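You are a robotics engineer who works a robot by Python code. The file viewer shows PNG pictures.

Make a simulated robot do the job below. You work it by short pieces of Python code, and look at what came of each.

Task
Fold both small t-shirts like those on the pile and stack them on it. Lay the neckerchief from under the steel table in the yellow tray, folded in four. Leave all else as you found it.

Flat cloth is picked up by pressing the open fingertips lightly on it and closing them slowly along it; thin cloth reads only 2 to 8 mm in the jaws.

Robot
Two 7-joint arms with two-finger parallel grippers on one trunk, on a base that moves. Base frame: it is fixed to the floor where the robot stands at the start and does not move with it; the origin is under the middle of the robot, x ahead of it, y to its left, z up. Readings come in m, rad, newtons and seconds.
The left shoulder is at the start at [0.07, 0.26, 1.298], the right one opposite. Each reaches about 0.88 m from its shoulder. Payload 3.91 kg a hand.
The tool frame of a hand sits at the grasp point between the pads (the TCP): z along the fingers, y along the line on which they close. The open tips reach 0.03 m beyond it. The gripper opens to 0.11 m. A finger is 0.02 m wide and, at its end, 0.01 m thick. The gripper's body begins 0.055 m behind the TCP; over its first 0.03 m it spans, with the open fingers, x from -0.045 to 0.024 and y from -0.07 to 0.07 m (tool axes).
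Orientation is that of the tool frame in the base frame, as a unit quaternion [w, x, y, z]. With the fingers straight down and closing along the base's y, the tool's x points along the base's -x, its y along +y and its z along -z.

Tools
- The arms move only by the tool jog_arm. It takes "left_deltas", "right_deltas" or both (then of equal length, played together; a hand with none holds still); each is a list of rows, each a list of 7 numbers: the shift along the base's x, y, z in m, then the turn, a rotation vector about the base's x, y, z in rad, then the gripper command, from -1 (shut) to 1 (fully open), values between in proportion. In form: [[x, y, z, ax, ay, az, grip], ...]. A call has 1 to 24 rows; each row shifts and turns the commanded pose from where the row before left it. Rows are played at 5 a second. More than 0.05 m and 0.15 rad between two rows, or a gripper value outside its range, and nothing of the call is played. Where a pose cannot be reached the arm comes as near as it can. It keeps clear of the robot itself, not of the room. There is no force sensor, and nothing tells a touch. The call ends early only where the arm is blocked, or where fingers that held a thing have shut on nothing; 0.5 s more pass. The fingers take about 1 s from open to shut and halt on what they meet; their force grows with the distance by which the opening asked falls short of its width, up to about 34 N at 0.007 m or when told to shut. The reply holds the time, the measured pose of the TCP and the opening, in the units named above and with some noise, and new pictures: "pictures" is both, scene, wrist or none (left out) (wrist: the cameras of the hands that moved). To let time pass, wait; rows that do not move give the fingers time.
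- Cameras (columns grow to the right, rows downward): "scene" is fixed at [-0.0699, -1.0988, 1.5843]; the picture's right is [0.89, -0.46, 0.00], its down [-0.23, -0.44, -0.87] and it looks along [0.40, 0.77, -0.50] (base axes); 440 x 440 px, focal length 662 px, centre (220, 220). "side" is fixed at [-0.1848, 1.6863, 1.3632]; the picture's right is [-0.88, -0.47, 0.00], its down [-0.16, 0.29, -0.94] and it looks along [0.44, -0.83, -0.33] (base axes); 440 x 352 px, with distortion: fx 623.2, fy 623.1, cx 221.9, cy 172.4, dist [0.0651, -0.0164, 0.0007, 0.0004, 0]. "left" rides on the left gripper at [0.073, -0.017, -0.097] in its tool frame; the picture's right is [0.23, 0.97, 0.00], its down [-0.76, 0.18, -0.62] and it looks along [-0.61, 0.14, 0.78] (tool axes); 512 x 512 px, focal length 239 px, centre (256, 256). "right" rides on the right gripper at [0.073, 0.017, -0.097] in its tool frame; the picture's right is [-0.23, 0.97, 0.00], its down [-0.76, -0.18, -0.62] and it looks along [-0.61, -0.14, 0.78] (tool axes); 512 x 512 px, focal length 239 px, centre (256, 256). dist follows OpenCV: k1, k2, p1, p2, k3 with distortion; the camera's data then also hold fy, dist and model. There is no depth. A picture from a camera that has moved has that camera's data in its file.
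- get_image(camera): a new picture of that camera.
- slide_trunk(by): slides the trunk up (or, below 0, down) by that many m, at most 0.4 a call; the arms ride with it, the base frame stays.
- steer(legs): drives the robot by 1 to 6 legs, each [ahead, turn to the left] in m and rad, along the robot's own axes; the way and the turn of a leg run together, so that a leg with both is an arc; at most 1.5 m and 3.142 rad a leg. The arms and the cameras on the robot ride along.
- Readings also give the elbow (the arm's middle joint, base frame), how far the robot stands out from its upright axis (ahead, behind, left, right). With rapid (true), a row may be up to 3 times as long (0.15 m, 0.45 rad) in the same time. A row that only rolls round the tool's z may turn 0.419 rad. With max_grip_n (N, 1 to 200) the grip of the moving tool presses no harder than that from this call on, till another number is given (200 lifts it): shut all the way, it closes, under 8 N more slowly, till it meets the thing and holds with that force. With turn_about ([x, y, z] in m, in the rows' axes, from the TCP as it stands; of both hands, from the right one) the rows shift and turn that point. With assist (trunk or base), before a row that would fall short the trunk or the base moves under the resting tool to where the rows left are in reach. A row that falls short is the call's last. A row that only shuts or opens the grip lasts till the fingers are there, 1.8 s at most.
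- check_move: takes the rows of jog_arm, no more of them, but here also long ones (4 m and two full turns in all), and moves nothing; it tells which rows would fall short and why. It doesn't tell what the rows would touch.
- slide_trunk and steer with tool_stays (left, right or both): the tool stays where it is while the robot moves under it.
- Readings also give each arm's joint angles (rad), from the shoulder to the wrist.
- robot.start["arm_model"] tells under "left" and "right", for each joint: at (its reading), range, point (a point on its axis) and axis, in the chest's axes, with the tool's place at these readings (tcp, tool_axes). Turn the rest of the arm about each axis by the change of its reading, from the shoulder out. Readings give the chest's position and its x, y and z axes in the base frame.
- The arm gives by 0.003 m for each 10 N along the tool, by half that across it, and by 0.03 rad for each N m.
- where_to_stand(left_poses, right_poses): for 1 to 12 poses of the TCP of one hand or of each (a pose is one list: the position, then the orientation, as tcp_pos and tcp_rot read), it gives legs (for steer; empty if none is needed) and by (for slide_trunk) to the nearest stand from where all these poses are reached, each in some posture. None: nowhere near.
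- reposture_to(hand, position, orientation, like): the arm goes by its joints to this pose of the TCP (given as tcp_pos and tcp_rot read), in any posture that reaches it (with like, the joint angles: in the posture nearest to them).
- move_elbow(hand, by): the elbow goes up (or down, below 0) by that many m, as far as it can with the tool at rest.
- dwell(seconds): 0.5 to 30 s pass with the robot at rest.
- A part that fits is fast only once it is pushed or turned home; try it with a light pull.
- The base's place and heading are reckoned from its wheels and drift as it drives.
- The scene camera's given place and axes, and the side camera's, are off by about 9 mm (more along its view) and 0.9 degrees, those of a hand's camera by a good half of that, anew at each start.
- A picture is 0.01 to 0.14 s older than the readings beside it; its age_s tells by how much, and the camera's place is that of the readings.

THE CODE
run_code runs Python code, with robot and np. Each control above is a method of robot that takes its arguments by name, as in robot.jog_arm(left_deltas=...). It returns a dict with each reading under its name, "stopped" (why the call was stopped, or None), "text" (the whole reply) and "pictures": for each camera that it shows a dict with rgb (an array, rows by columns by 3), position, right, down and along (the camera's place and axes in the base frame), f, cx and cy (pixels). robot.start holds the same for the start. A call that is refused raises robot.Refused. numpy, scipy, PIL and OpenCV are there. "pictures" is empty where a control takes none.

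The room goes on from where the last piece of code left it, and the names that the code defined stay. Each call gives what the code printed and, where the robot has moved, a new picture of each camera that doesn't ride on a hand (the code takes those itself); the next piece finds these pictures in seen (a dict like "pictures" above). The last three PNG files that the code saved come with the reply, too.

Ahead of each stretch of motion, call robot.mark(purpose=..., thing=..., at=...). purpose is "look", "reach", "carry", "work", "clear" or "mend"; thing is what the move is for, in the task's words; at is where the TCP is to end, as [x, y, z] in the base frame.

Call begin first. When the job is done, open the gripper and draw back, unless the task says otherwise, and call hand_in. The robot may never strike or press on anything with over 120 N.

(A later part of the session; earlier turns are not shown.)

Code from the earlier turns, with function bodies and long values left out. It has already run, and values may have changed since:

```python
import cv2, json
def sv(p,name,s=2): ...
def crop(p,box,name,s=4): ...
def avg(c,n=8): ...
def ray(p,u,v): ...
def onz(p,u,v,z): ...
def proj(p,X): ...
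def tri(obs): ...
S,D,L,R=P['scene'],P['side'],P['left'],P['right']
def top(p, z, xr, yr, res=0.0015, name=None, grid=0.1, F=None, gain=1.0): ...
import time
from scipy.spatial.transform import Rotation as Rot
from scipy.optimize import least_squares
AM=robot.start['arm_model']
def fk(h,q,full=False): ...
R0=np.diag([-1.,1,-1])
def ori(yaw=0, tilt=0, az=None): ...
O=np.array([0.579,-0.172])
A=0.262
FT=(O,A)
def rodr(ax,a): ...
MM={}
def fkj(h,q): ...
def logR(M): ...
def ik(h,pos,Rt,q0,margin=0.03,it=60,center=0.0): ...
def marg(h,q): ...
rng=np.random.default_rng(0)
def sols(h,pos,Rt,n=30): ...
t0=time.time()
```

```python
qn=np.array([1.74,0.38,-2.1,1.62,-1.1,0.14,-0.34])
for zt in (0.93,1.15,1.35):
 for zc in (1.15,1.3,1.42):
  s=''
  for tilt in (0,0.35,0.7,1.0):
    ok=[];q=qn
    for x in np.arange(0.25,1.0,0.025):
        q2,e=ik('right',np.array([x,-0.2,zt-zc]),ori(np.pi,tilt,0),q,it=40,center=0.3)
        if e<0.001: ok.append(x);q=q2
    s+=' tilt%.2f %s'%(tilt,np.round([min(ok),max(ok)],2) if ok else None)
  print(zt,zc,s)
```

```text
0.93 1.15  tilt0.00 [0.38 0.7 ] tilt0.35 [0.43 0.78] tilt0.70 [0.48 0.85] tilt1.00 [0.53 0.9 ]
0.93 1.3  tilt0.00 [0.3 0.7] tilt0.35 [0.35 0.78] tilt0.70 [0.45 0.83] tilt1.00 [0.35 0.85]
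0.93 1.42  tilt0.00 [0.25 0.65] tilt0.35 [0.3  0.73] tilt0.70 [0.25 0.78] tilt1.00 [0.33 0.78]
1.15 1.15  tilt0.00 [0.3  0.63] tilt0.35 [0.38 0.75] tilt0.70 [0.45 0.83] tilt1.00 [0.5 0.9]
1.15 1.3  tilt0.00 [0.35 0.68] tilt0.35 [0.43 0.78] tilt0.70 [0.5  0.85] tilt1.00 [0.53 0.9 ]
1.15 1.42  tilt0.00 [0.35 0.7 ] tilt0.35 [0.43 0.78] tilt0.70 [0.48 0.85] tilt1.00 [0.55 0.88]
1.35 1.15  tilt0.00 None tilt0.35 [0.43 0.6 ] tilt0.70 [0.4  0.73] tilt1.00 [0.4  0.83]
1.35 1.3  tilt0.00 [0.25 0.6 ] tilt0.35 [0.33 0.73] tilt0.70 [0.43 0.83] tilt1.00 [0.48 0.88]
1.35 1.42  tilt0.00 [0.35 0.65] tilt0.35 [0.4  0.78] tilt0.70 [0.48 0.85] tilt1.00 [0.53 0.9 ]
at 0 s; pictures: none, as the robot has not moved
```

```python
ZT=0.903
Rz=lambda a:Rot.from_rotvec([0,0,a]).as_matrix()
def W(u,v,z): return np.array([O[0]+np.cos(A)*u-np.sin(A)*v,O[1]+np.sin(A)*u+np.cos(A)*v,z])
def T(p):
    d=np.array(p[:2])-O; return np.array([np.cos(A)*d[0]+np.sin(A)*d[1],-np.sin(A)*d[0]+np.cos(A)*d[1],p[2]])
def oriT(yaw,tilt=0,az=0): return ori(A+np.radians(yaw),np.radians(tilt),A+np.radians(az))
def q2R(q): return Rot.from_quat([q[1],q[2],q[3],q[0]]).as_matrix()
def R2q(M):
    q=Rot.from_matrix(M).as_quat(); return [float(q[3]),float(q[0]),float(q[1]),float(q[2])]
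ST={'r':robot.start}
def upd(r):
    ST['r']=r
    if r.get('stopped'): print('STOPPED:',r['stopped'])
    return r
def pose(h): r=ST['r']; return np.array(r[h+'_tcp_pos']),q2R(r[h+'_tcp_rot'])
def rep():
    r=ST['r']; b=r['robot x, y, heading']
    print('t',r['t'],'base T',T([b[0],b[1],0])[:2].round(3),'hd',round(b[2]-A,3),'chest z',r['chest position'][2])
    for h in('left','right'):
        print(h,T(r[h+'_tcp_pos']).round(4),'w',r[h+'_grip_width'],'q',np.round(r[h+'_joint angles'],2),'elb',T(r[h+'_elbow']).round(2))
robot.mark(purpose='reach',thing='orange t-shirt',at=W(0.18,0.49,1.1).tolist())
r=upd(robot.steer(legs=[[0.2,0.265]])); print(r['text']); rep()
```

```text
t: 2.2
left_tcp_pos: [0.588, 0.5202, 1.1611]
left_tcp_rot: [0.0, -0.135, 0.991, 0.0]
left_grip_width: 0.11
left_joint angles: [-0.883, 2.403, 0.874, 1.792, -1.272, 0.435, 2.513]
left_elbow: [0.359, 0.588, 1.47]
right_tcp_pos: [0.641, 0.1093, 1.1013]
right_tcp_rot: [-0.001, -0.137, 0.991, -0.001]
right_grip_width: 0.11
right_joint angles: [2.279, -0.079, -2.351, 1.925, -0.585, 0.426, -2.784]
right_elbow: [0.605, -0.076, 1.526]
trunk travel left (down, up): [-0.808, 0.132]
robot x, y, heading: [0.1927, 0.0241, 0.275]
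stands out: [0.57, 0.28, 0.58, 0.32]
chest position: [0.1925, 0.0255, 1.2977]
chest axes: [[0.9633, 0.2684, 0.0005], [-0.2684, 0.9633, -0.0001], [-0.0005, 0.0, 1.0]]
t 2.2 base T [-0.322  0.289] hd 0.013 chest z 1.2977
left [0.188  0.6662 1.1611] w 0.11 q [-0.88  2.4   0.87  1.79 -1.27  0.44  2.51] elb [-0.02  0.79  1.47]
right [0.1327 0.2556 1.1013] w 0.11 q [ 2.28 -0.08 -2.35  1.92 -0.58  0.43 -2.78] elb [0.05 0.09 1.53]
at 2 s; pictures: scene, side
```

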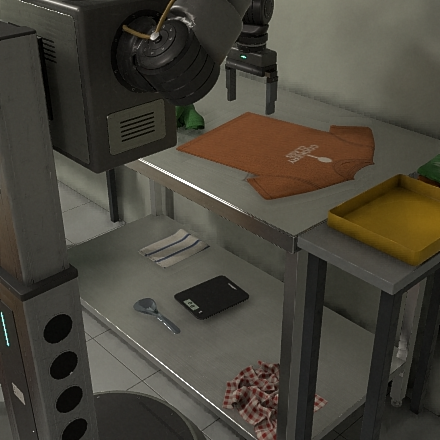

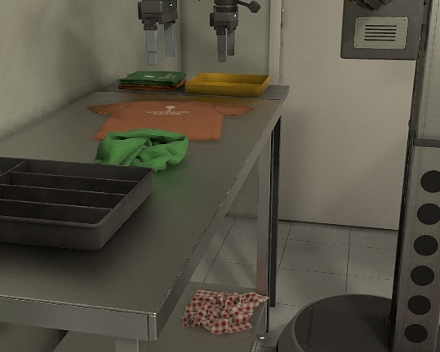

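```python
LOG=[]
def pic(c,n=3):
    p=avg(c,n); p['cam']=c; p['base']=ST['r']['robot x, y, heading']; LOG.append(p); return p
L1=pic('left');R1=pic('right')
def toChest(p,M):
    r=ST['r']; C=np.array(r['chest axes']).T; return C.T@(np.array(p)-r['chest position']),C.T@M
def solve(h,p,M,q0=None):
    q0=qn if q0 is None else q0
    pc,Mc=toChest(p,M); q,e=ik(h,pc,Mc,q0,it=80,center=0.3); return q,e
pR=W(0.35,-0.09,1.11); MR=oriT(165,40,-15)
q,e=solve('right',pR,MR); print(q.round(2),e,marg('right',q))
robot.mark(purpose='look',thing='pile of t-shirts',at=pR.tolist())
r=upd(robot.reposture_to(hand='right',position=pR.tolist(),orientation=R2q(MR),like=q.tolist())); rep()
R2=pic('right',5); sv(R2,'r.png')
top(R2,0.945,(0.0,0.7),(-0.35,0.3),res=0.0007,name='a.png',F=FT,grid=0.05)
sv(L1,'l.png')
```

```text
[ 1.82  0.81 -1.88  1.67 -1.1  -0.47 -0.51] 1.1150724143540636e-07 0.3650603917324138
t 5.3 base T [-0.322  0.289] hd 0.013 chest z 1.2979
left [0.1886 0.6662 1.1609] w 0.11 q [-0.88  2.4   0.87  1.79 -1.27  0.44  2.51] elb [-0.02  0.79  1.47]
right [ 0.3503 -0.0904  1.1098] w 0.11 q [ 1.82  0.81 -1.9   1.67 -1.09 -0.47 -0.51] elb [ 0.03 -0.22  1.36]
at 5 s; pictures: scene, side, r.png, a.png, l.png
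```

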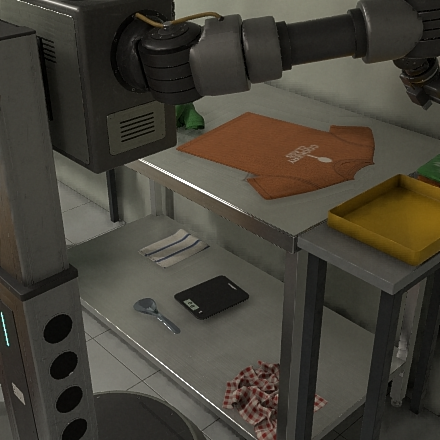

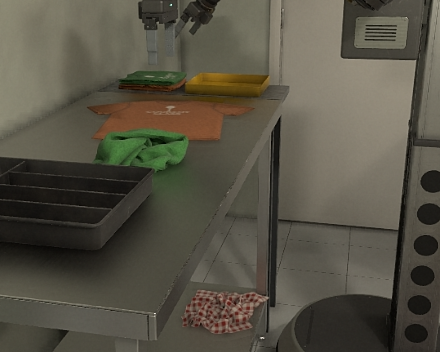

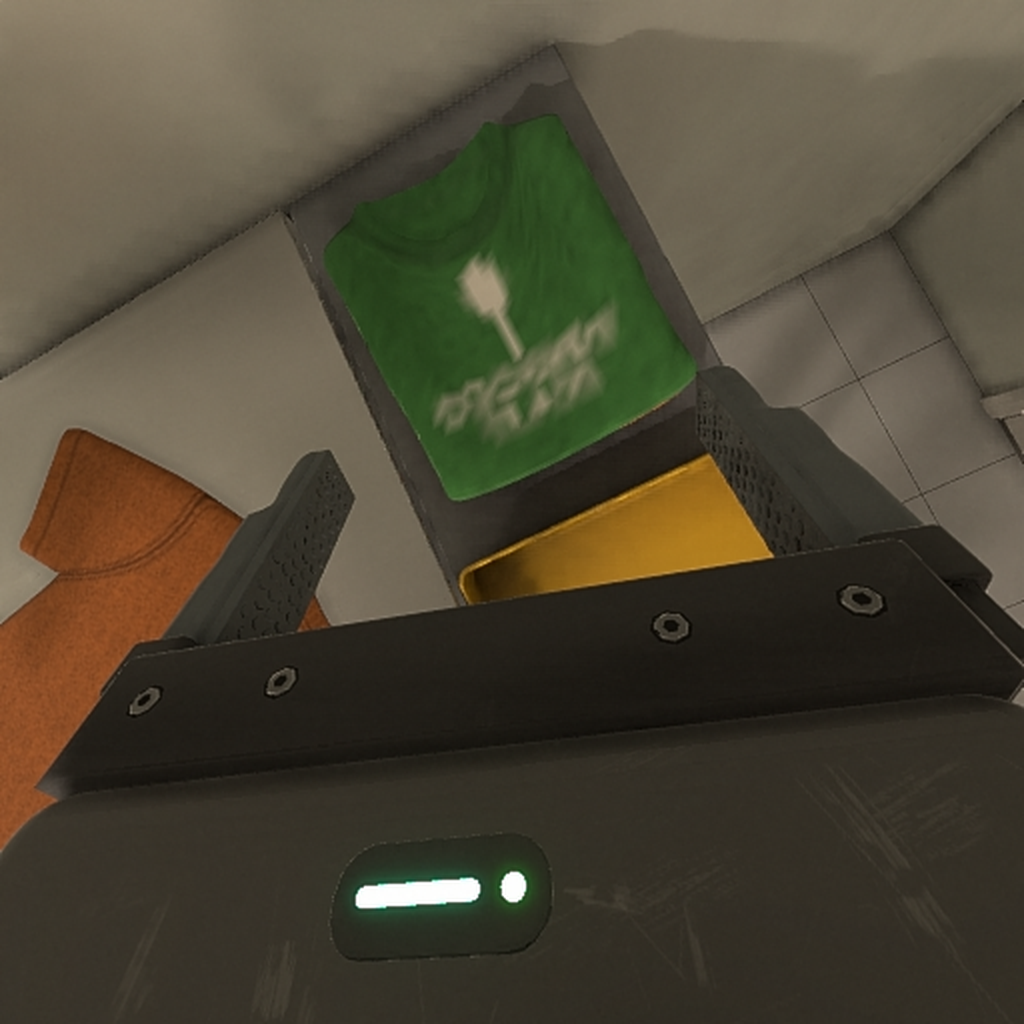

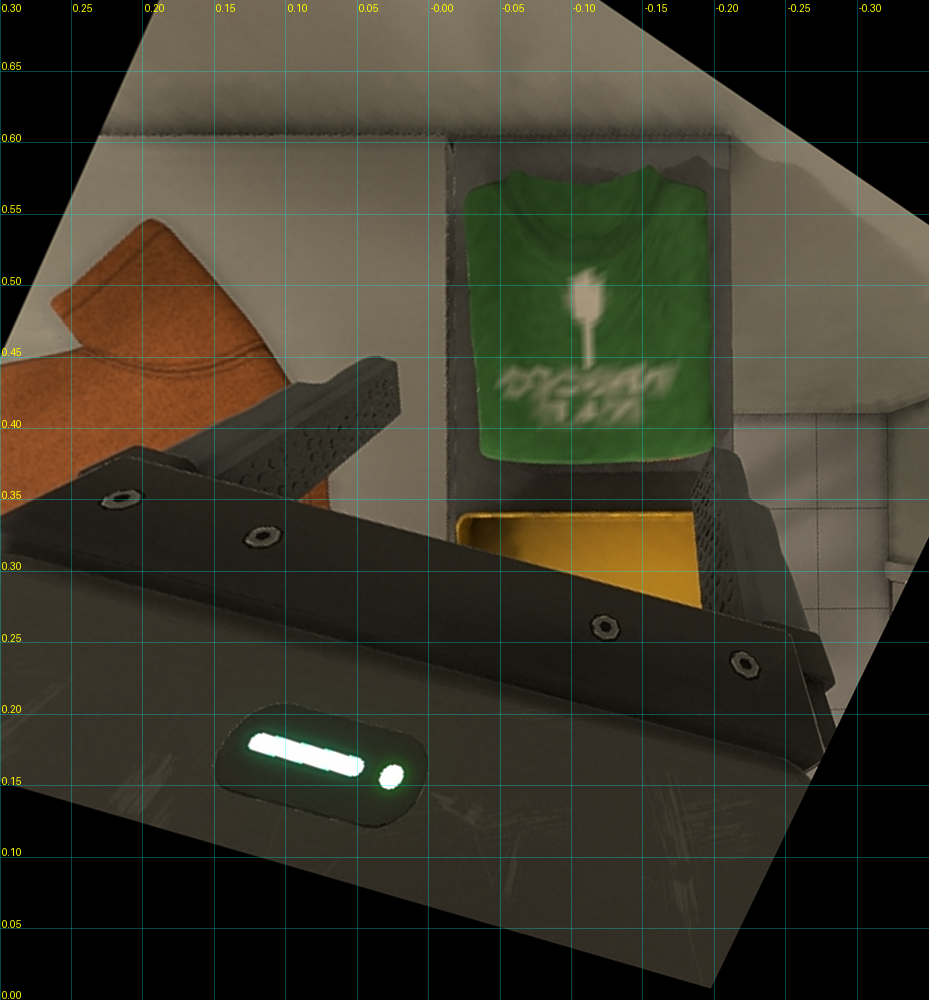

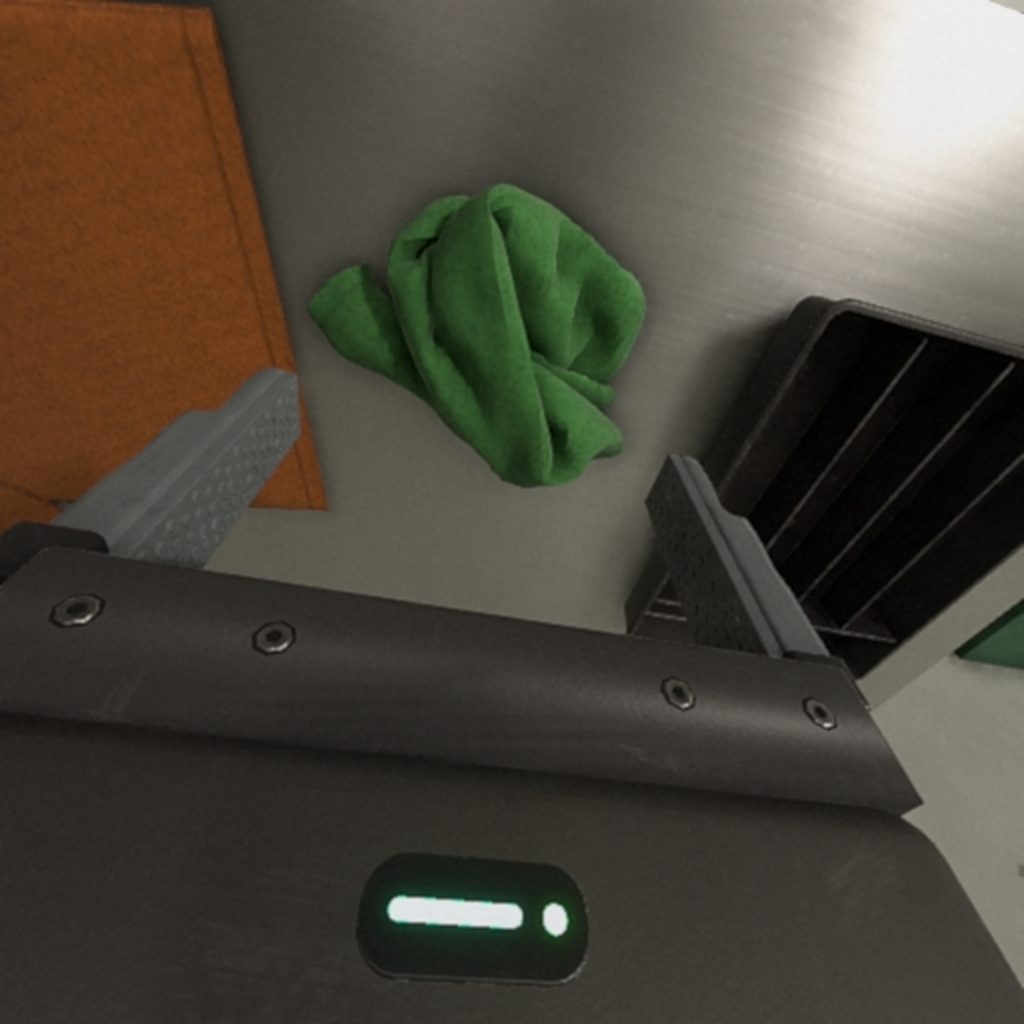

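```python
CMD={}
def sync(h=None):
    for k in([h] if h else ['left','right']):
        p,M=pose(k); g=CMD[k][2] if k in CMD else 1.0; CMD[k]=(p,M,g)
sync()
def G(w): return float(np.clip(w/0.11*2-1,-1,1))
def slerp(M0,M1,s): return Rot.from_rotvec(s*logR(M1@M0.T)).as_matrix()@M0
def plan(left=None,right=None,step=0.045,rstep=0.14,ns=None):
    # waypoints: (pos,R,grip), None entries keep the value
    H={h:w for h,w in(('left',left),('right',right)) if w is not None}
    n=len(next(iter(H.values()))); cur={h:CMD[h] for h in H}; out={h:[] for h in H}
    for i in range(n):
        tg={}
        for h in H:
            w=H[h][i] or (None,None,None)
            tg[h]=tuple(cur[h][j] if w[j] is None else w[j] for j in range(3))
        st=step[i] if isinstance(step,(list,tuple)) else step
        k=max(1,*[int(np.ceil(max(np.linalg.norm(tg[h][0]-cur[h][0])/st,np.linalg.norm(logR(tg[h][1]@cur[h][1].T))/rstep)-1e-6)) for h in H])
        if ns and ns[i]: k=max(k,ns[i])
        for h in H:
            for j in range(1,k+1):
                s=j/k; out[h].append((cur[h][0]+(tg[h][0]-cur[h][0])*s,slerp(cur[h][1],tg[h][1],s),cur[h][2]+(tg[h][2]-cur[h][2])*s))
            cur[h]=tg[h]
    return out
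def rows(h,poses,start=None):
    c=start or CMD[h]; o=[]
    for p in poses:
        o.append([*map(float,p[0]-c[0]),*map(float,logR(p[1]@c[1].T)),float(np.clip(p[2],-1,1))]); c=p
    return o
def simq(out,verbose=True):
    ok=True
    for h,ps in out.items():
        q=np.array(ST['r'][h+'_joint angles']); me=0;mm=9;bad=[]
        for i,p in enumerate(ps):
            pc,Mc=toChest(p[0],p[1]); q,e=ik(h,pc,Mc,q,it=40,center=0.2,margin=0.02); me=max(me,e); mm=min(mm,marg(h,q))
            if e>0.002: bad.append(i)
        if verbose: print(h,len(ps),'rows; max err %.4f min margin %.2f'%(me,mm),'bad',bad,'q end',q.round(2))
        ok&=not bad
    return ok
def chk(out):
    n=len(next(iter(out.values()))); k=int(np.ceil(n/24))
    kw={h+'_deltas':rows(h,[ps[i] for i in sorted(set(list(range(n-1,-1,-k))))]) for h,ps in out.items()}
    t=robot.check_move(**kw)['text']; print('check:',t); return t
def play(out,**kw):
    n=len(next(iter(out.values()))); k=int(np.ceil(n/24)); m=int(np.ceil(n/k))
    for a in range(0,n,m):
        r=upd(robot.jog_arm(**{h+'_deltas':rows(h,ps[a:a+m]) for h,ps in out.items()},**kw))
        for h,ps in out.items(): CMD[h]=ps[a:a+m][-1]
        errs={h:np.linalg.norm(pose(h)[0]-CMD[h][0]) for h in out}
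        if r['stopped'] or max(errs.values())>0.012:
            print('ERR',errs,r['text'][:600]); sync(); return False
    return True
def err():
    for h in CMD:
        p,M=pose(h); print(h,'meas',T(p).round(4),'d',(T(p)-T(CMD[h][0])).round(4),'rot',np.round(logR(M@CMD[h][1].T),3),'w',ST['r'][h+'_grip_width'])
pL=W(0.19,0.50,1.10); ML=oriT(-80)
q,e=solve('left',pL,ML,[1.74,0.38,-2.1,1.62,-1.1,0.14,1.23]); print(q.round(2),e,marg('left',q))
robot.mark(purpose='reach',thing='orange t-shirt',at=pL.tolist())
r=upd(robot.reposture_to(hand='left',position=pL.tolist(),orientation=R2q(ML),like=q.tolist())); sync('left')
pl=plan(right=[(W(0.25,0.07,1.08),oriT(100),1.0)]); simq(pl); 
robot.mark(purpose='reach',thing='orange t-shirt',at=W(0.25,0.07,1.08).tolist())
play(pl); rep(); err()
L3=pic('left',5);R3=pic('right',5); sv(L3,'l.png'); sv(R3,'r.png')
```

```text
[ 2.06  0.43 -2.13  1.87 -1.11  0.32  1.55] 2.0482304915597692e-08 0.35201186774150184
right 10 rows; max err 0.0000 min margin 0.28 bad [] q end [ 1.98  0.4  -2.16  1.61 -1.13  0.36  1.01]
t 14.0 base T [-0.322  0.289] hd 0.013 chest z 1.298
left [0.1904 0.5001 1.0999] w 0.11 q [ 2.04  0.44 -2.09  1.86 -1.15  0.32  1.55] elb [0.07 0.69 1.44]
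right [0.2506 0.0701 1.08  ] w 0.11 q [ 1.91  0.43 -2.03  1.58 -1.25  0.31  0.96] elb [ 0.09 -0.1   1.4 ]
left meas [0.1904 0.5001 1.0999] d [0.0004 0.0001 0.0003] rot [-0.    -0.    -0.003] w 0.11
right meas [0.2506 0.0701 1.08  ] d [0.0006 0.0001 0.    ] rot [-0.     0.007 -0.002] w 0.11
at 14 s; pictures: scene, side, l.png, r.png
```

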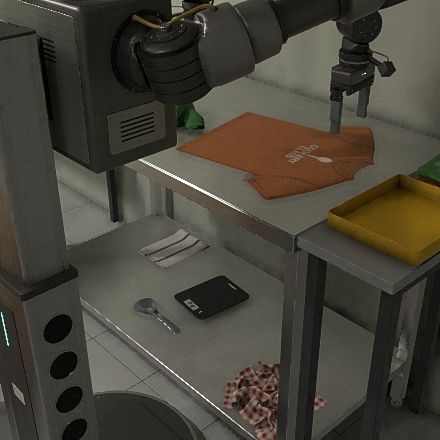

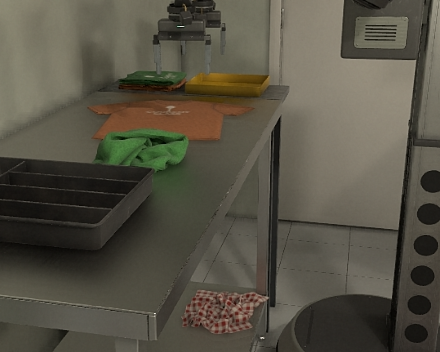

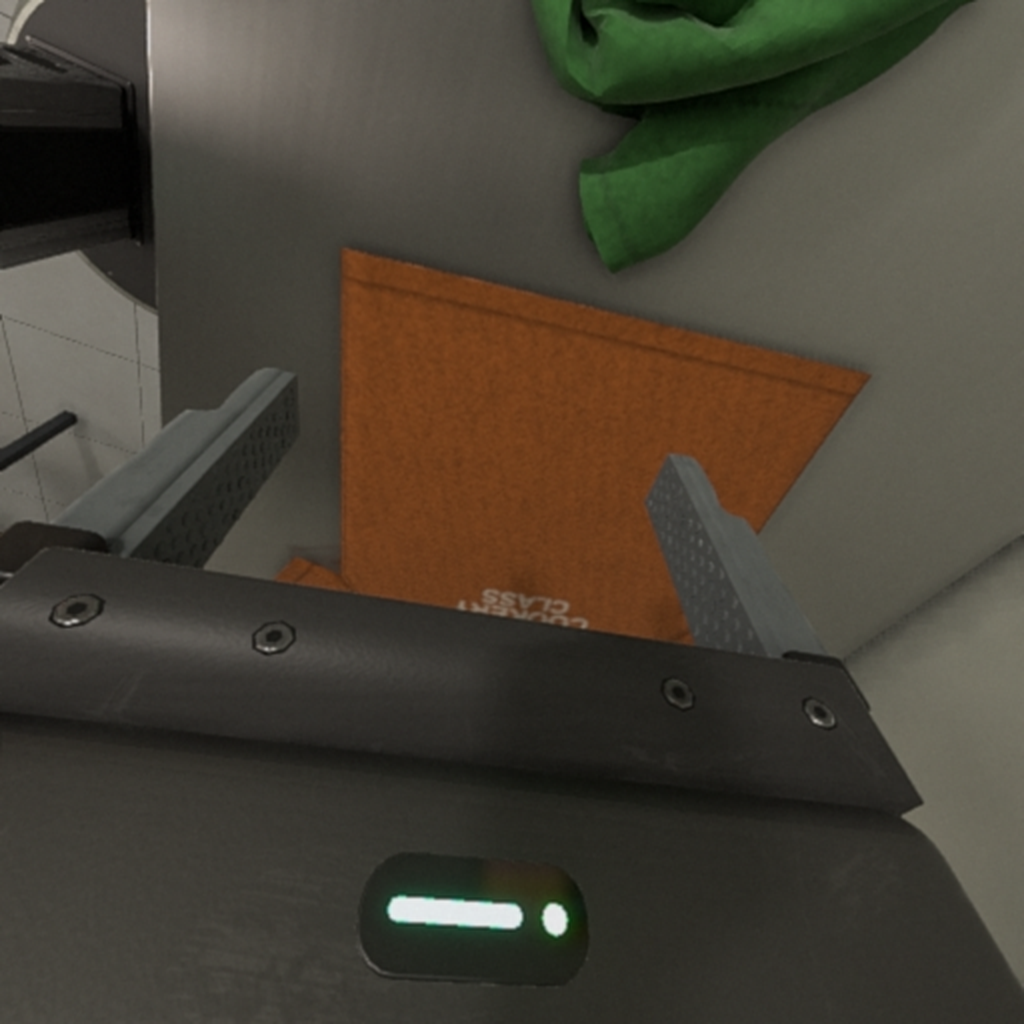

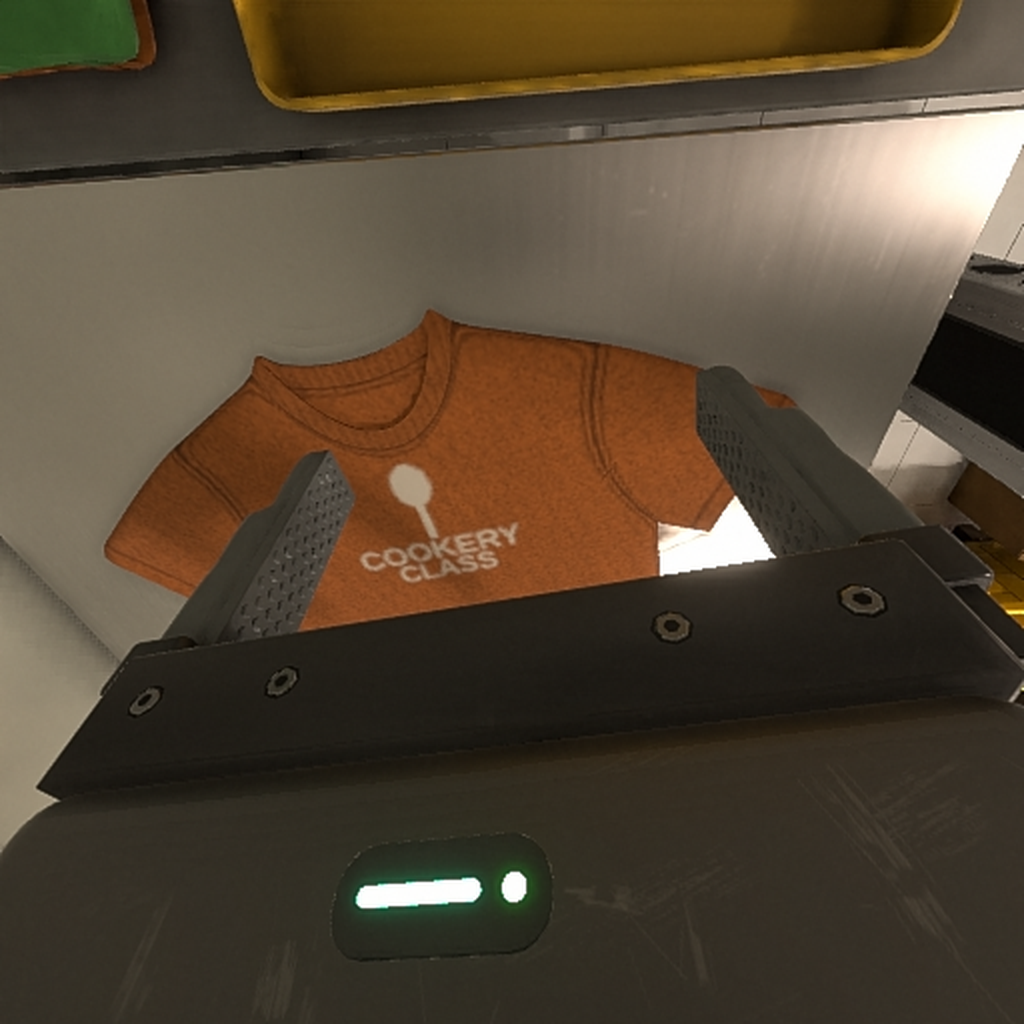

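```python
for p,c in((S,'scene'),(D,'side'),(L,'left'),(R,'right')): p['cam']=c
OBS={
'hemN':[(L,433/2,313/2),(L1,212/2,8/2),(L3,343/2,249/2),(S,529/3,446/3),(D,660/3,419/3)],
'hemF':[(L,526/2,610/2),(L1,328/2,509/2),(L3,870/2,376/2),(S,745/3,336/3),(D,276/3,414/3)],
'neckN':[(R3,430/2,309/2),(S,1061/3,539/3)],
'neckF':[(R3,259/2,355/2),(S,1124/3,491/3)],
'slFt':[(R2,72/2,429/2),(R3,104/2,549/2),(S,1112/3,381/3),(D,262/3,322/3)],
'slFb':[(R2,21/2,548/2),(S,992/3,376/3),(D,295/3,342/3)],
'slNb':[(R3,711/2,531/2),(L3,297/2,557/2),(R,727/2,486/2),(L,100/2,338/2),(S,740/3,538/3),(D,706/3,347/3)],
'slNt':[(S,803/3,599/3),(D,763/3,324/3),(R,582/2,500/2)],
'spoon':[(R3,410/2,485/2),(S,975/3,478/3),(D,511/3,322/3)],
'tc':[(S,886/3,709/3),(D,845/3,302/3),(R,388/2,503/2)],
'pitN':[(R3,659/2,521/2),(L3,342/2,579/2),(L,120/2,387/2)],
}
FREE={'k1':[(S,669/3,1223/3),(D,757/3,982/3),(R,592/2,238/2)],'k2':[(S,982/3,1208/3),(D,592/3,871/3),(R,555/2,390/2)],
 'gs':[(L,512/2,482/2),(L1,308/2,305/2),(L3,614/2,272/2)]}
cams=['scene','side','left','right']
def corr(p,x,odo=None):
    B=np.array([p['right'],p['down'],p['along']]).T; q=dict(p)
    B2=B@Rot.from_rotvec(x[3:6]).as_matrix(); pos=p['position']+B@x[:3]
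    if odo is not None and 'base' in p:
        c=np.array([p['base'][0],p['base'][1],0]); Q=Rz(odo[2]); pos=Q@(pos-c)+c+[odo[0],odo[1],0]; B2=Q@B2
    q['position']=pos;q['right'],q['down'],q['along']=B2.T; return q
names=list(OBS);fn=list(FREE)
x0=np.r_[np.zeros(24),np.zeros(3),0.903,np.concatenate([tri(OBS[n])[0][:2] for n in names]),np.concatenate([tri(FREE[n])[0] for n in fn])]
def res(x):
    o=[]
    for i,c in enumerate(cams):
        s=1 if i<2 else 0.55
        o+=list(x[6*i:6*i+3]/(0.0055*s))+list(x[6*i+3:6*i+6]/(0.009*s))
    o+=list(x[24:27]/[0.004,0.004,0.006])
    for j,n in enumerate(names):
        X=np.r_[x[28+2*j:30+2*j],x[27]-(0.002 if n=='tc' else 0)]
        for p,u,v in OBS[n]:
            i=cams.index(p['cam']); o+=list((proj(corr(p,x[6*i:6*i+6],x[24:27]),X)[0]-[u,v])/0.6)
    b=28+2*len(names)
    for j,n in enumerate(fn):
        for p,u,v in FREE[n]:
            i=cams.index(p['cam']); o+=list((proj(corr(p,x[6*i:6*i+6],x[24:27]),x[b+3*j:b+3*j+3])[0]-[u,v])/1.0)
    return np.array(o)
s=least_squares(res,x0,loss='soft_l1'); x=s.x
print(np.sqrt(np.mean(s.fun**2)));print(x[:24].reshape(4,6).round(4),x[24:28].round(4))
cov=np.linalg.inv(s.jac.T@s.jac);print('sd z',np.sqrt(cov[27,27]))
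for j,n in enumerate(names): print(n,T(np.r_[x[28+2*j:30+2*j],x[27]]).round(4))
b=28+2*len(names)
for j,n in enumerate(fn): print(n,T(x[b+3*j:b+3*j+3]).round(4))
CAL={c:x[6*i:6*i+6].copy() for i,c in enumerate(cams)}
def C(p): return corr(p,CAL[p['cam']])
im=[top(C(p),x[27],(0.0,0.62),(-0.05,0.65),res=0.0007,F=FT,grid=0.05) for p in(L3,R3)]
im[0].save('a.png');im[1].save('b.png')
```

```text
0.7423580366213725
[[-0.0025 -0.004  -0.0031 -0.0009 -0.0001  0.0013]
 [-0.0019  0.002   0.0056 -0.0046 -0.0006  0.0005]
 [ 0.0049 -0.0005  0.0015  0.0089 -0.002   0.0009]
 [ 0.0005  0.0014  0.0024  0.004  -0.0001 -0.0043]] [ 4.000e-04 -6.000e-04  9.000e-04  9.008e-01]
sd z 0.002183022047775363
hemN [0.0991 0.489  0.9008]
hemF [0.4226 0.5497 0.9008]
neckN [0.2935 0.0714 0.9008]
neckF [0.3969 0.0912 0.9008]
slFt [0.5761 0.2354 0.9008]
slFb [0.5078 0.3182 0.9008]
slNb [0.1078 0.2407 0.9008]
slNt [0.0703 0.1384 0.9008]
spoon [0.3263 0.1876 0.9008]
tc [0.0043 0.001  0.9008]
pitN [0.1472 0.2313 0.9008]
k1 [0.0461 0.2546 0.1989]
k2 [0.2805 0.0699 0.1974]
gs [0.2362 0.5395 0.9164]
at 14 s; pictures: a.png, b.png
```

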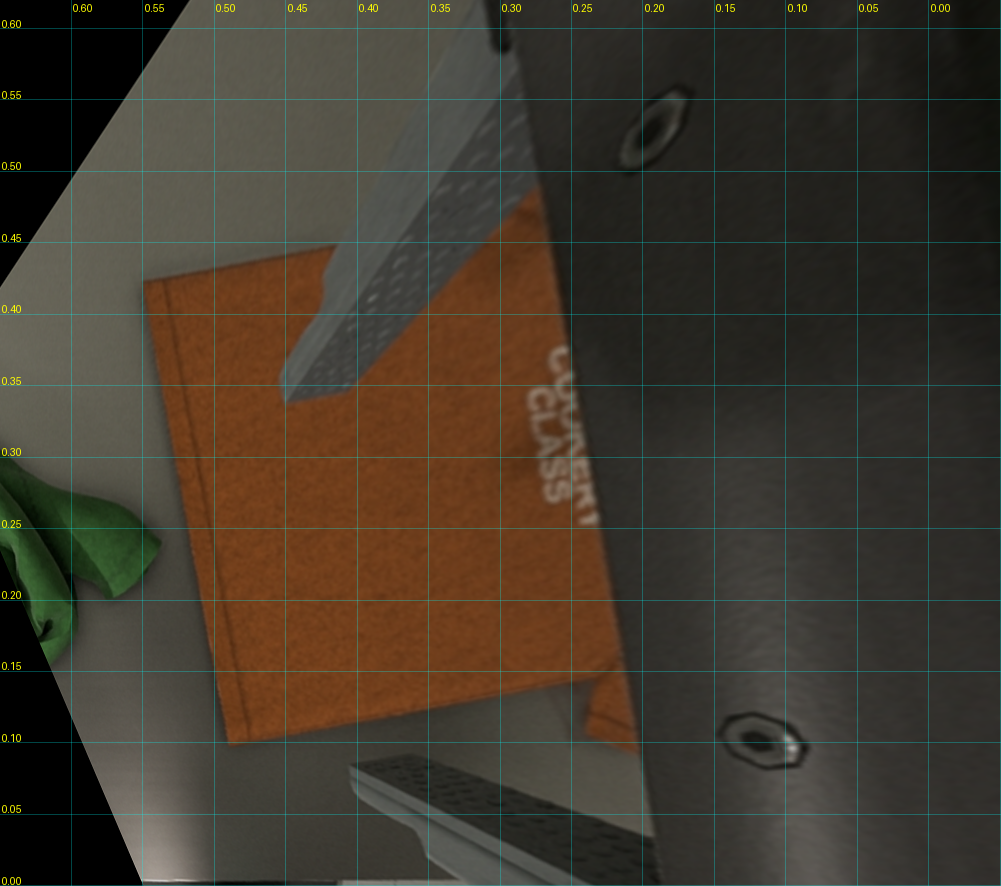

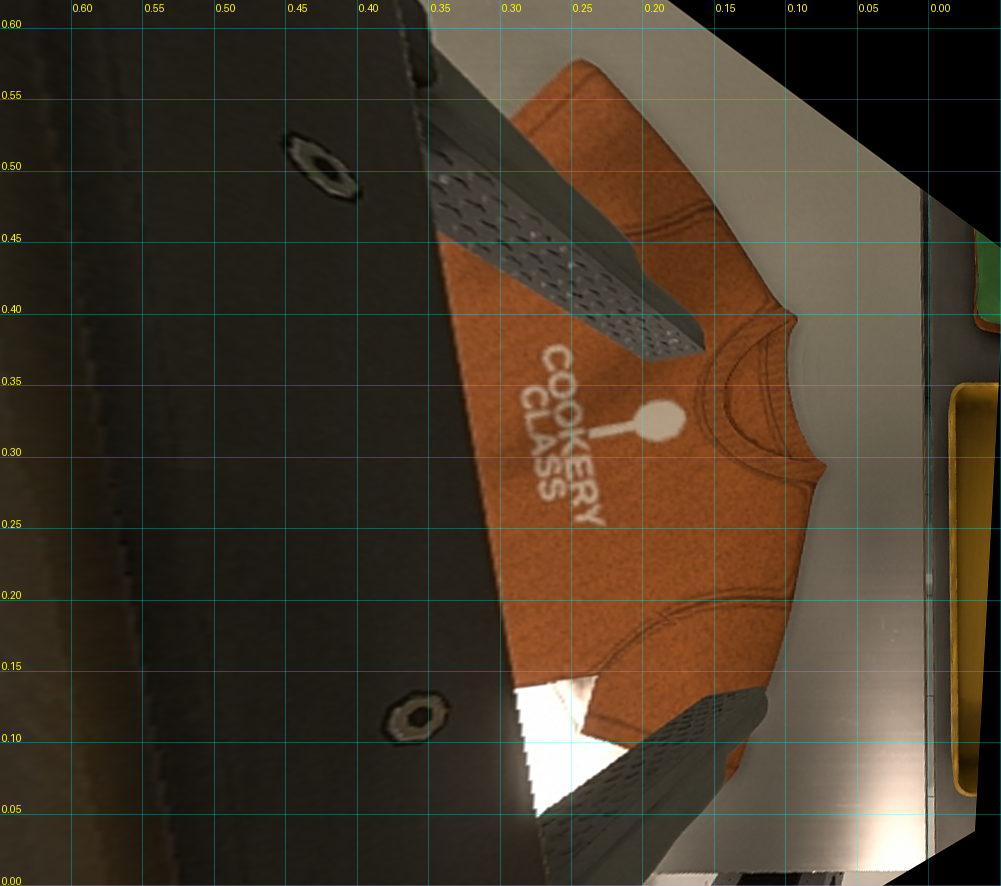

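```python
ZT=0.900
H=np.array([0.2608,0.5194]); es=np.array([0.983,0.184]); et=np.array([0.184,-0.983])
a=H-0.084*es+0.017*et; b=H-0.084*es+0.408*et; print(a,b)
ML=oriT(-79.4);MR=oriT(100.6)
robot.mark(purpose='reach',thing='orange t-shirt',at=W(*b,0.93).tolist())
pl=plan(left=[(W(*a,0.96),ML,G(0.04)),(W(*a,0.936),None,None)],right=[(W(*b,0.96),MR,G(0.04)),(W(*b,0.936),None,None)],step=[0.04,0.012]); simq(pl)
play(pl); err()
def touch(hands,dz=0.002,thr=0.0011,nmax=5):
    done={h:False for h in hands}
    for i in range(nmax):
        kw={h:[(CMD[h][0]-[0,0,0 if done[h] else dz],None,None)] for h in hands}
        play(plan(**kw))
        for h in hands:
            d=pose(h)[0][2]-CMD[h][0][2]; print(h,'cmd %.4f d %.4f'%(CMD[h][0][2],d),end=' | ')
            if d>thr: done[h]=True
        print()
        if all(done.values()): break
touch(['left','right'],nmax=4); err()
sv(pic('left'),'l.png'); sv(pic('right'),'r.png')
```

```text
[0.181356 0.487233] [0.2533  0.10288]
left 6 rows; max err 0.0000 min margin 0.36 bad [] q end [ 1.65  0.41 -2.07  1.76 -1.09 -0.02  1.5 ]
right 6 rows; max err 0.0000 min margin 0.34 bad [] q end [ 1.63  0.33 -2.07  1.44 -1.1   0.12  0.95]
left meas [0.1809 0.4872 0.9361] d [-0.0005 -0.0001  0.0001] rot [ 0.006  0.001 -0.01 ] w 0.0398
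right meas [0.2534 0.1033 0.9359] d [ 0.0001  0.0004 -0.0001] rot [ 0.005  0.004 -0.002] w 0.0403
left cmd 0.9340 d 0.0008 | right cmd 0.9340 d -0.0002 | 
left cmd 0.9320 d 0.0011 | right cmd 0.9320 d 0.0003 | 
left cmd 0.9300 d 0.0024 | right cmd 0.9300 d 0.0019 | 
left meas [0.181  0.4872 0.9324] d [-0.0004 -0.0001  0.0024] rot [ 0.006 -0.002 -0.01 ] w 0.0398
right meas [0.2534 0.1032 0.9319] d [0.0001 0.0003 0.0019] rot [ 0.006  0.001 -0.003] w 0.0403
at 18 s; pictures: scene, side, l.png, r.png
```

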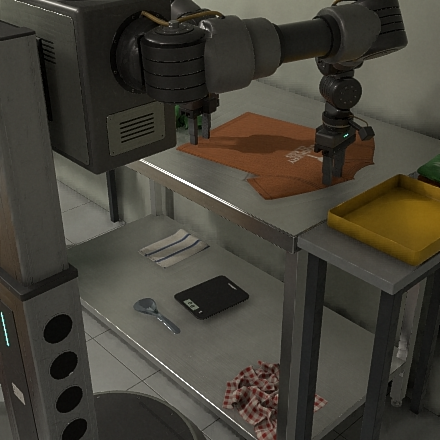

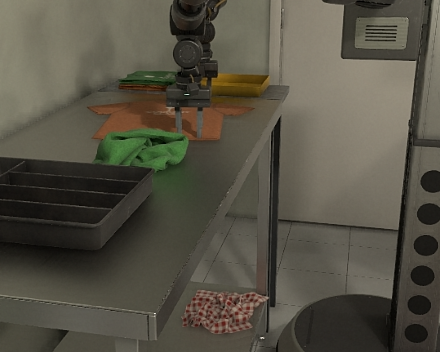

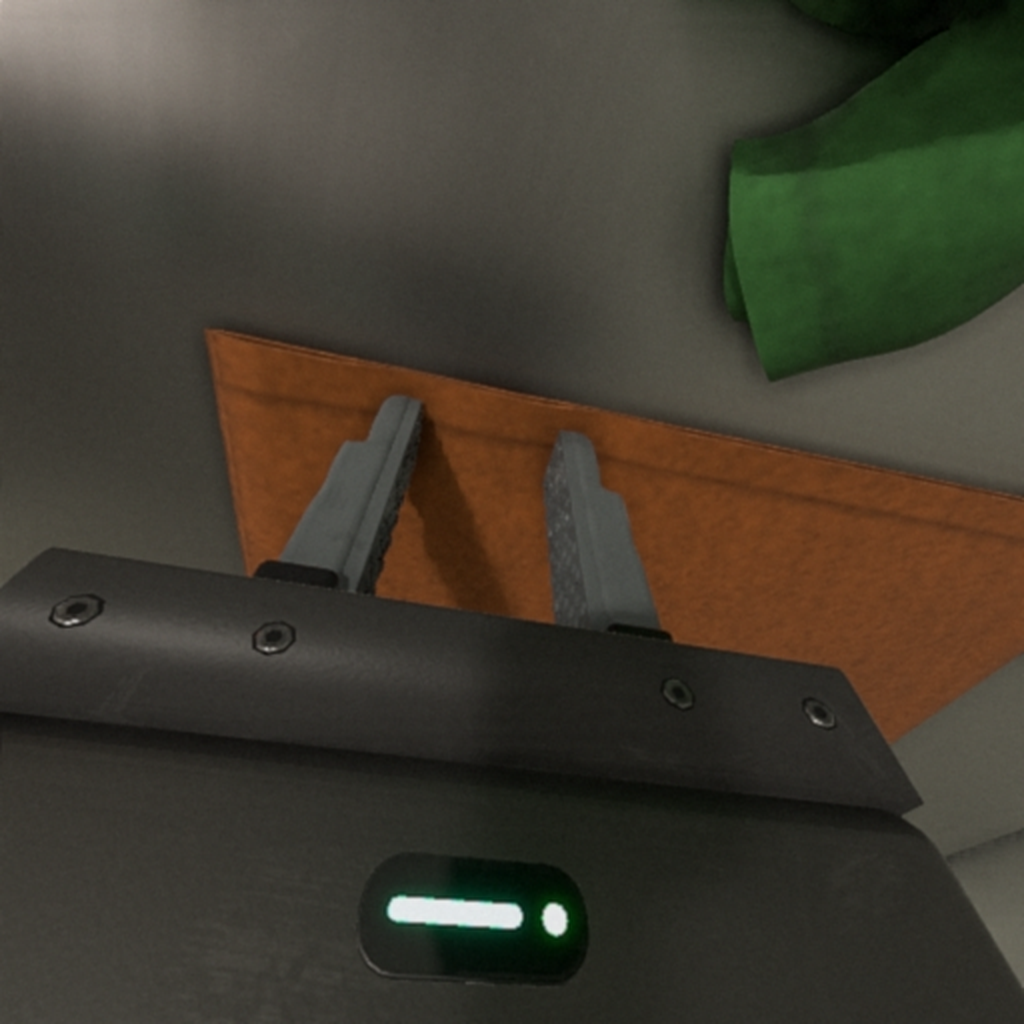

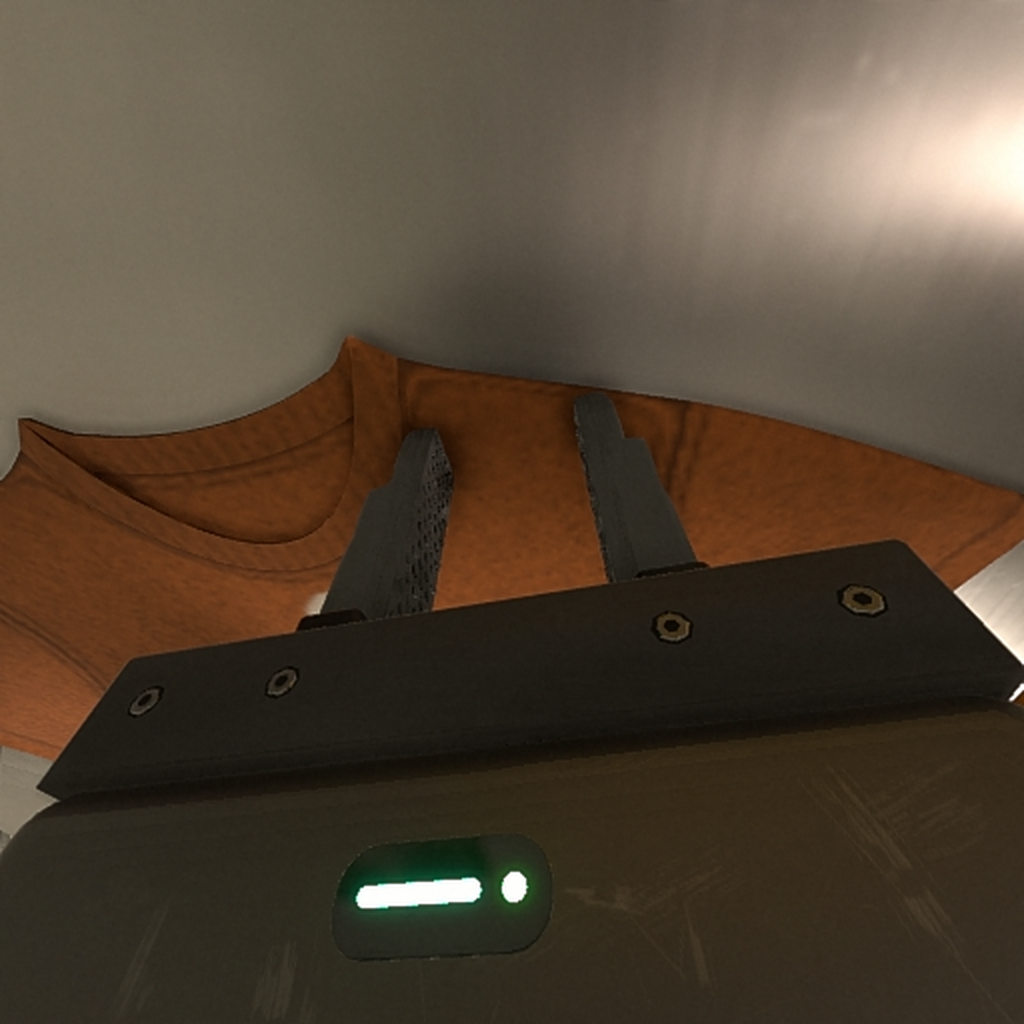

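```python
def close(hands,w0=0.04,dw=0.005):
    ws=list(np.arange(w0-dw,0.011,-dw))+[0.0,0.0]
    out={h:[(CMD[h][0],CMD[h][1],G(w)) for w in ws] for h in hands}
    play(out)
robot.mark(purpose='work',thing='orange t-shirt',at=CMD['right'][0].tolist())
close(['left','right']); err()
sv(pic('left'),'l.png'); sv(pic('right'),'r.png')
```

```text
left meas [0.181  0.4866 0.9325] d [-0.0003 -0.0006  0.0025] rot [-0.002 -0.006 -0.008] w 0.005
right meas [0.2537 0.1038 0.9321] d [0.0004 0.001  0.0021] rot [-0.     0.007 -0.003] w 0.0034
at 25 s; pictures: scene, side, l.png, r.png
```

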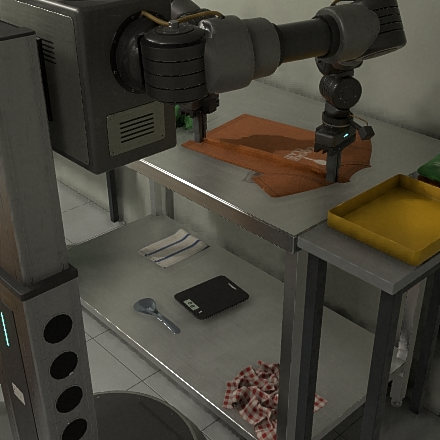

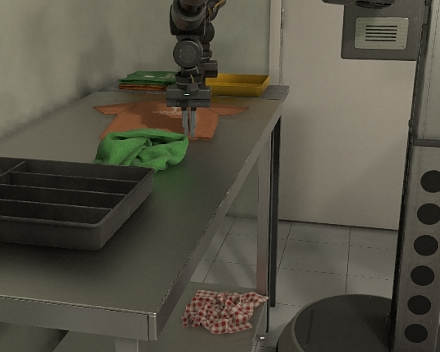

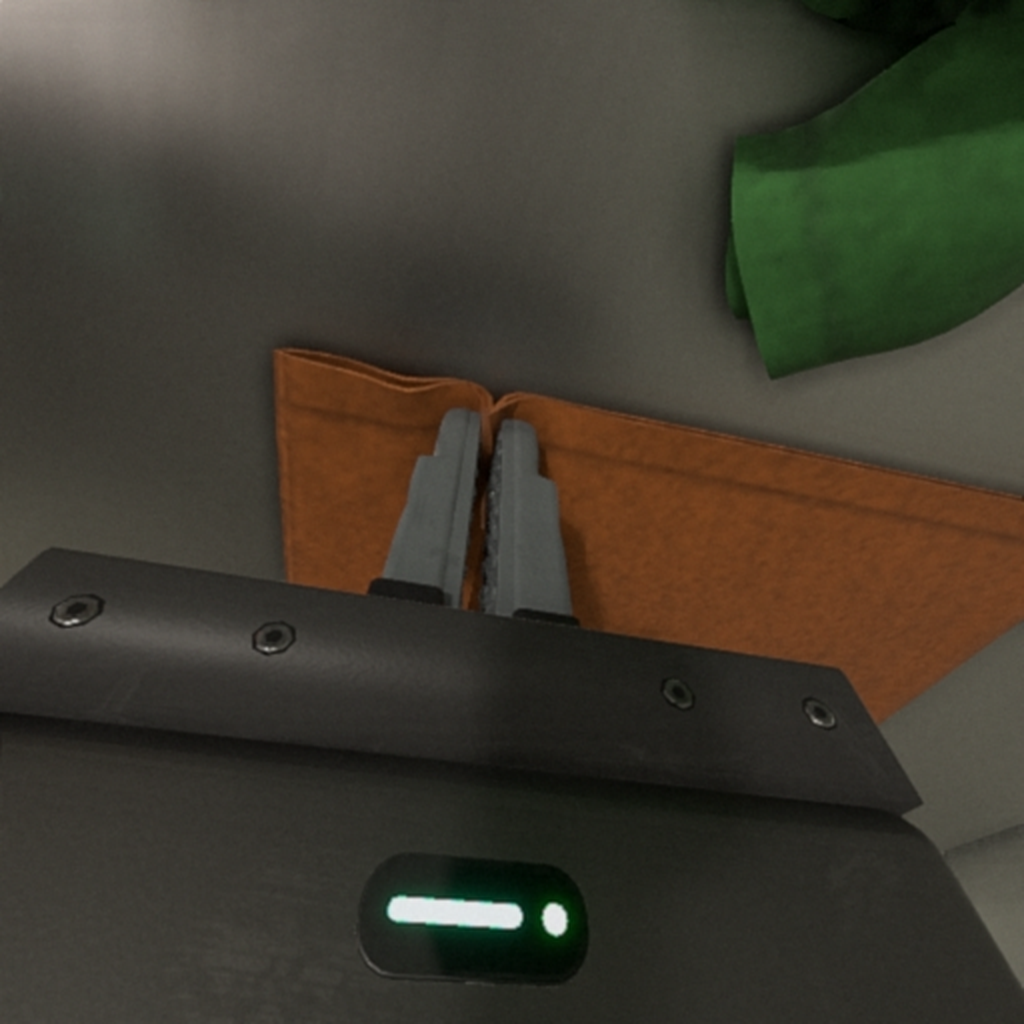

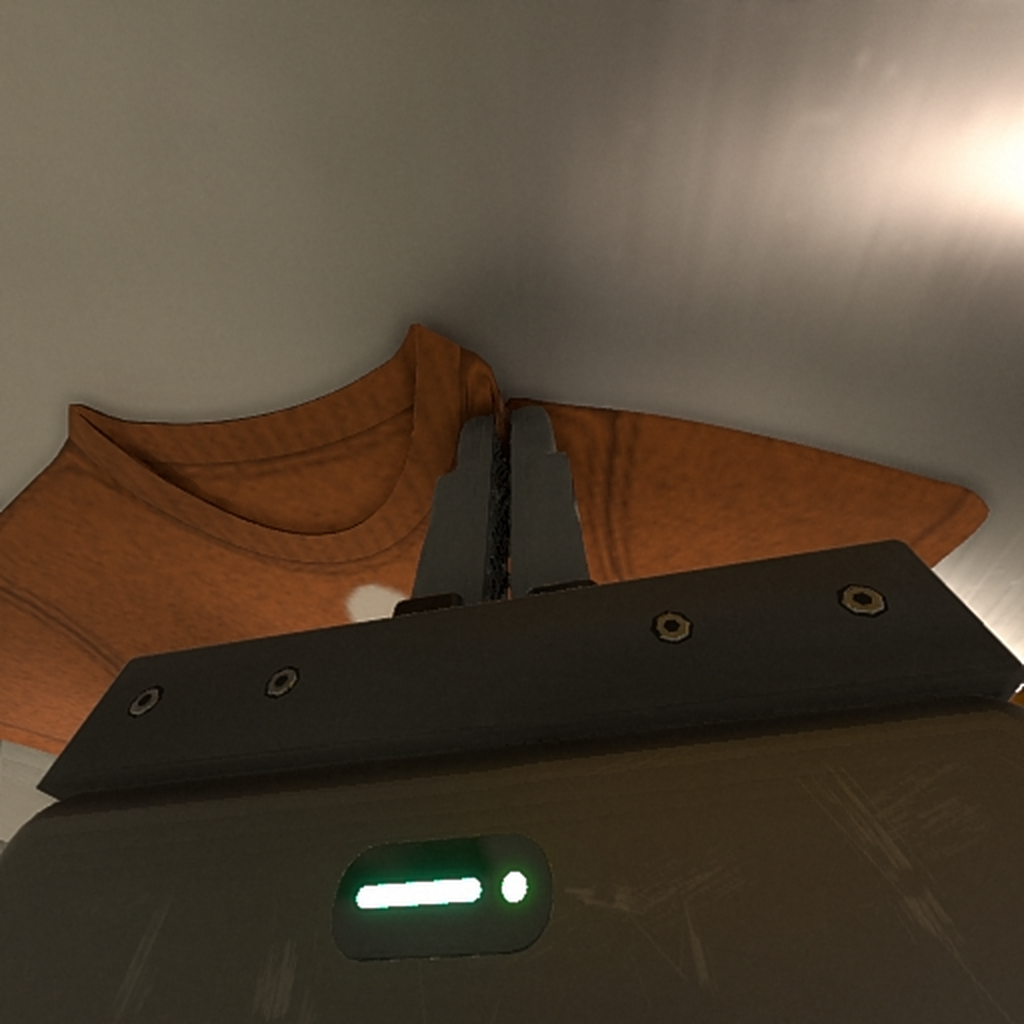

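```python
robot.mark(purpose='work',thing='orange t-shirt',at=W(0.02,0.087,1.30).tolist())
pl=plan(left=[(W(0.185,0.487,0.96),None,None),(W(0.19,0.484,1.10),oriT(-84),None),(W(0.13,0.48,1.26),oriT(-90),None),(W(0.0,0.479,1.305),None,None)],
        right=[(W(0.257,0.103,0.96),None,None),(W(0.23,0.095,1.10),oriT(96),None),(W(0.13,0.088,1.26),oriT(90),None),(W(0.0,0.087,1.305),None,None)],step=[0.015,0.03,0.035,0.025])
if simq(pl):
    chk(pl); play(pl); err()
sv(pic('left'),'l.png'); sv(pic('right'),'r.png')
```

```text
left 20 rows; max err 0.0000 min margin 0.17 bad [] q end [ 2.6   0.56 -1.77  2.35 -1.15  0.86  1.88]
right 20 rows; max err 0.0000 min margin 0.14 bad [] q end [ 2.63  0.61 -1.79  2.37 -1.18  0.88  1.86]
check: every row is in reach
left meas [-8.0000e-04  4.7880e-01  1.3059e+00] d [-0.0008 -0.0002  0.0009] rot [ 0.001 -0.006 -0.001] w 0.0048
right meas [-1.0000e-04  8.7800e-02  1.3057e+00] d [-0.0001  0.0008  0.0007] rot [-0.004  0.005  0.002] w 0.0034
at 31 s; pictures: scene, side, l.png, r.png
```

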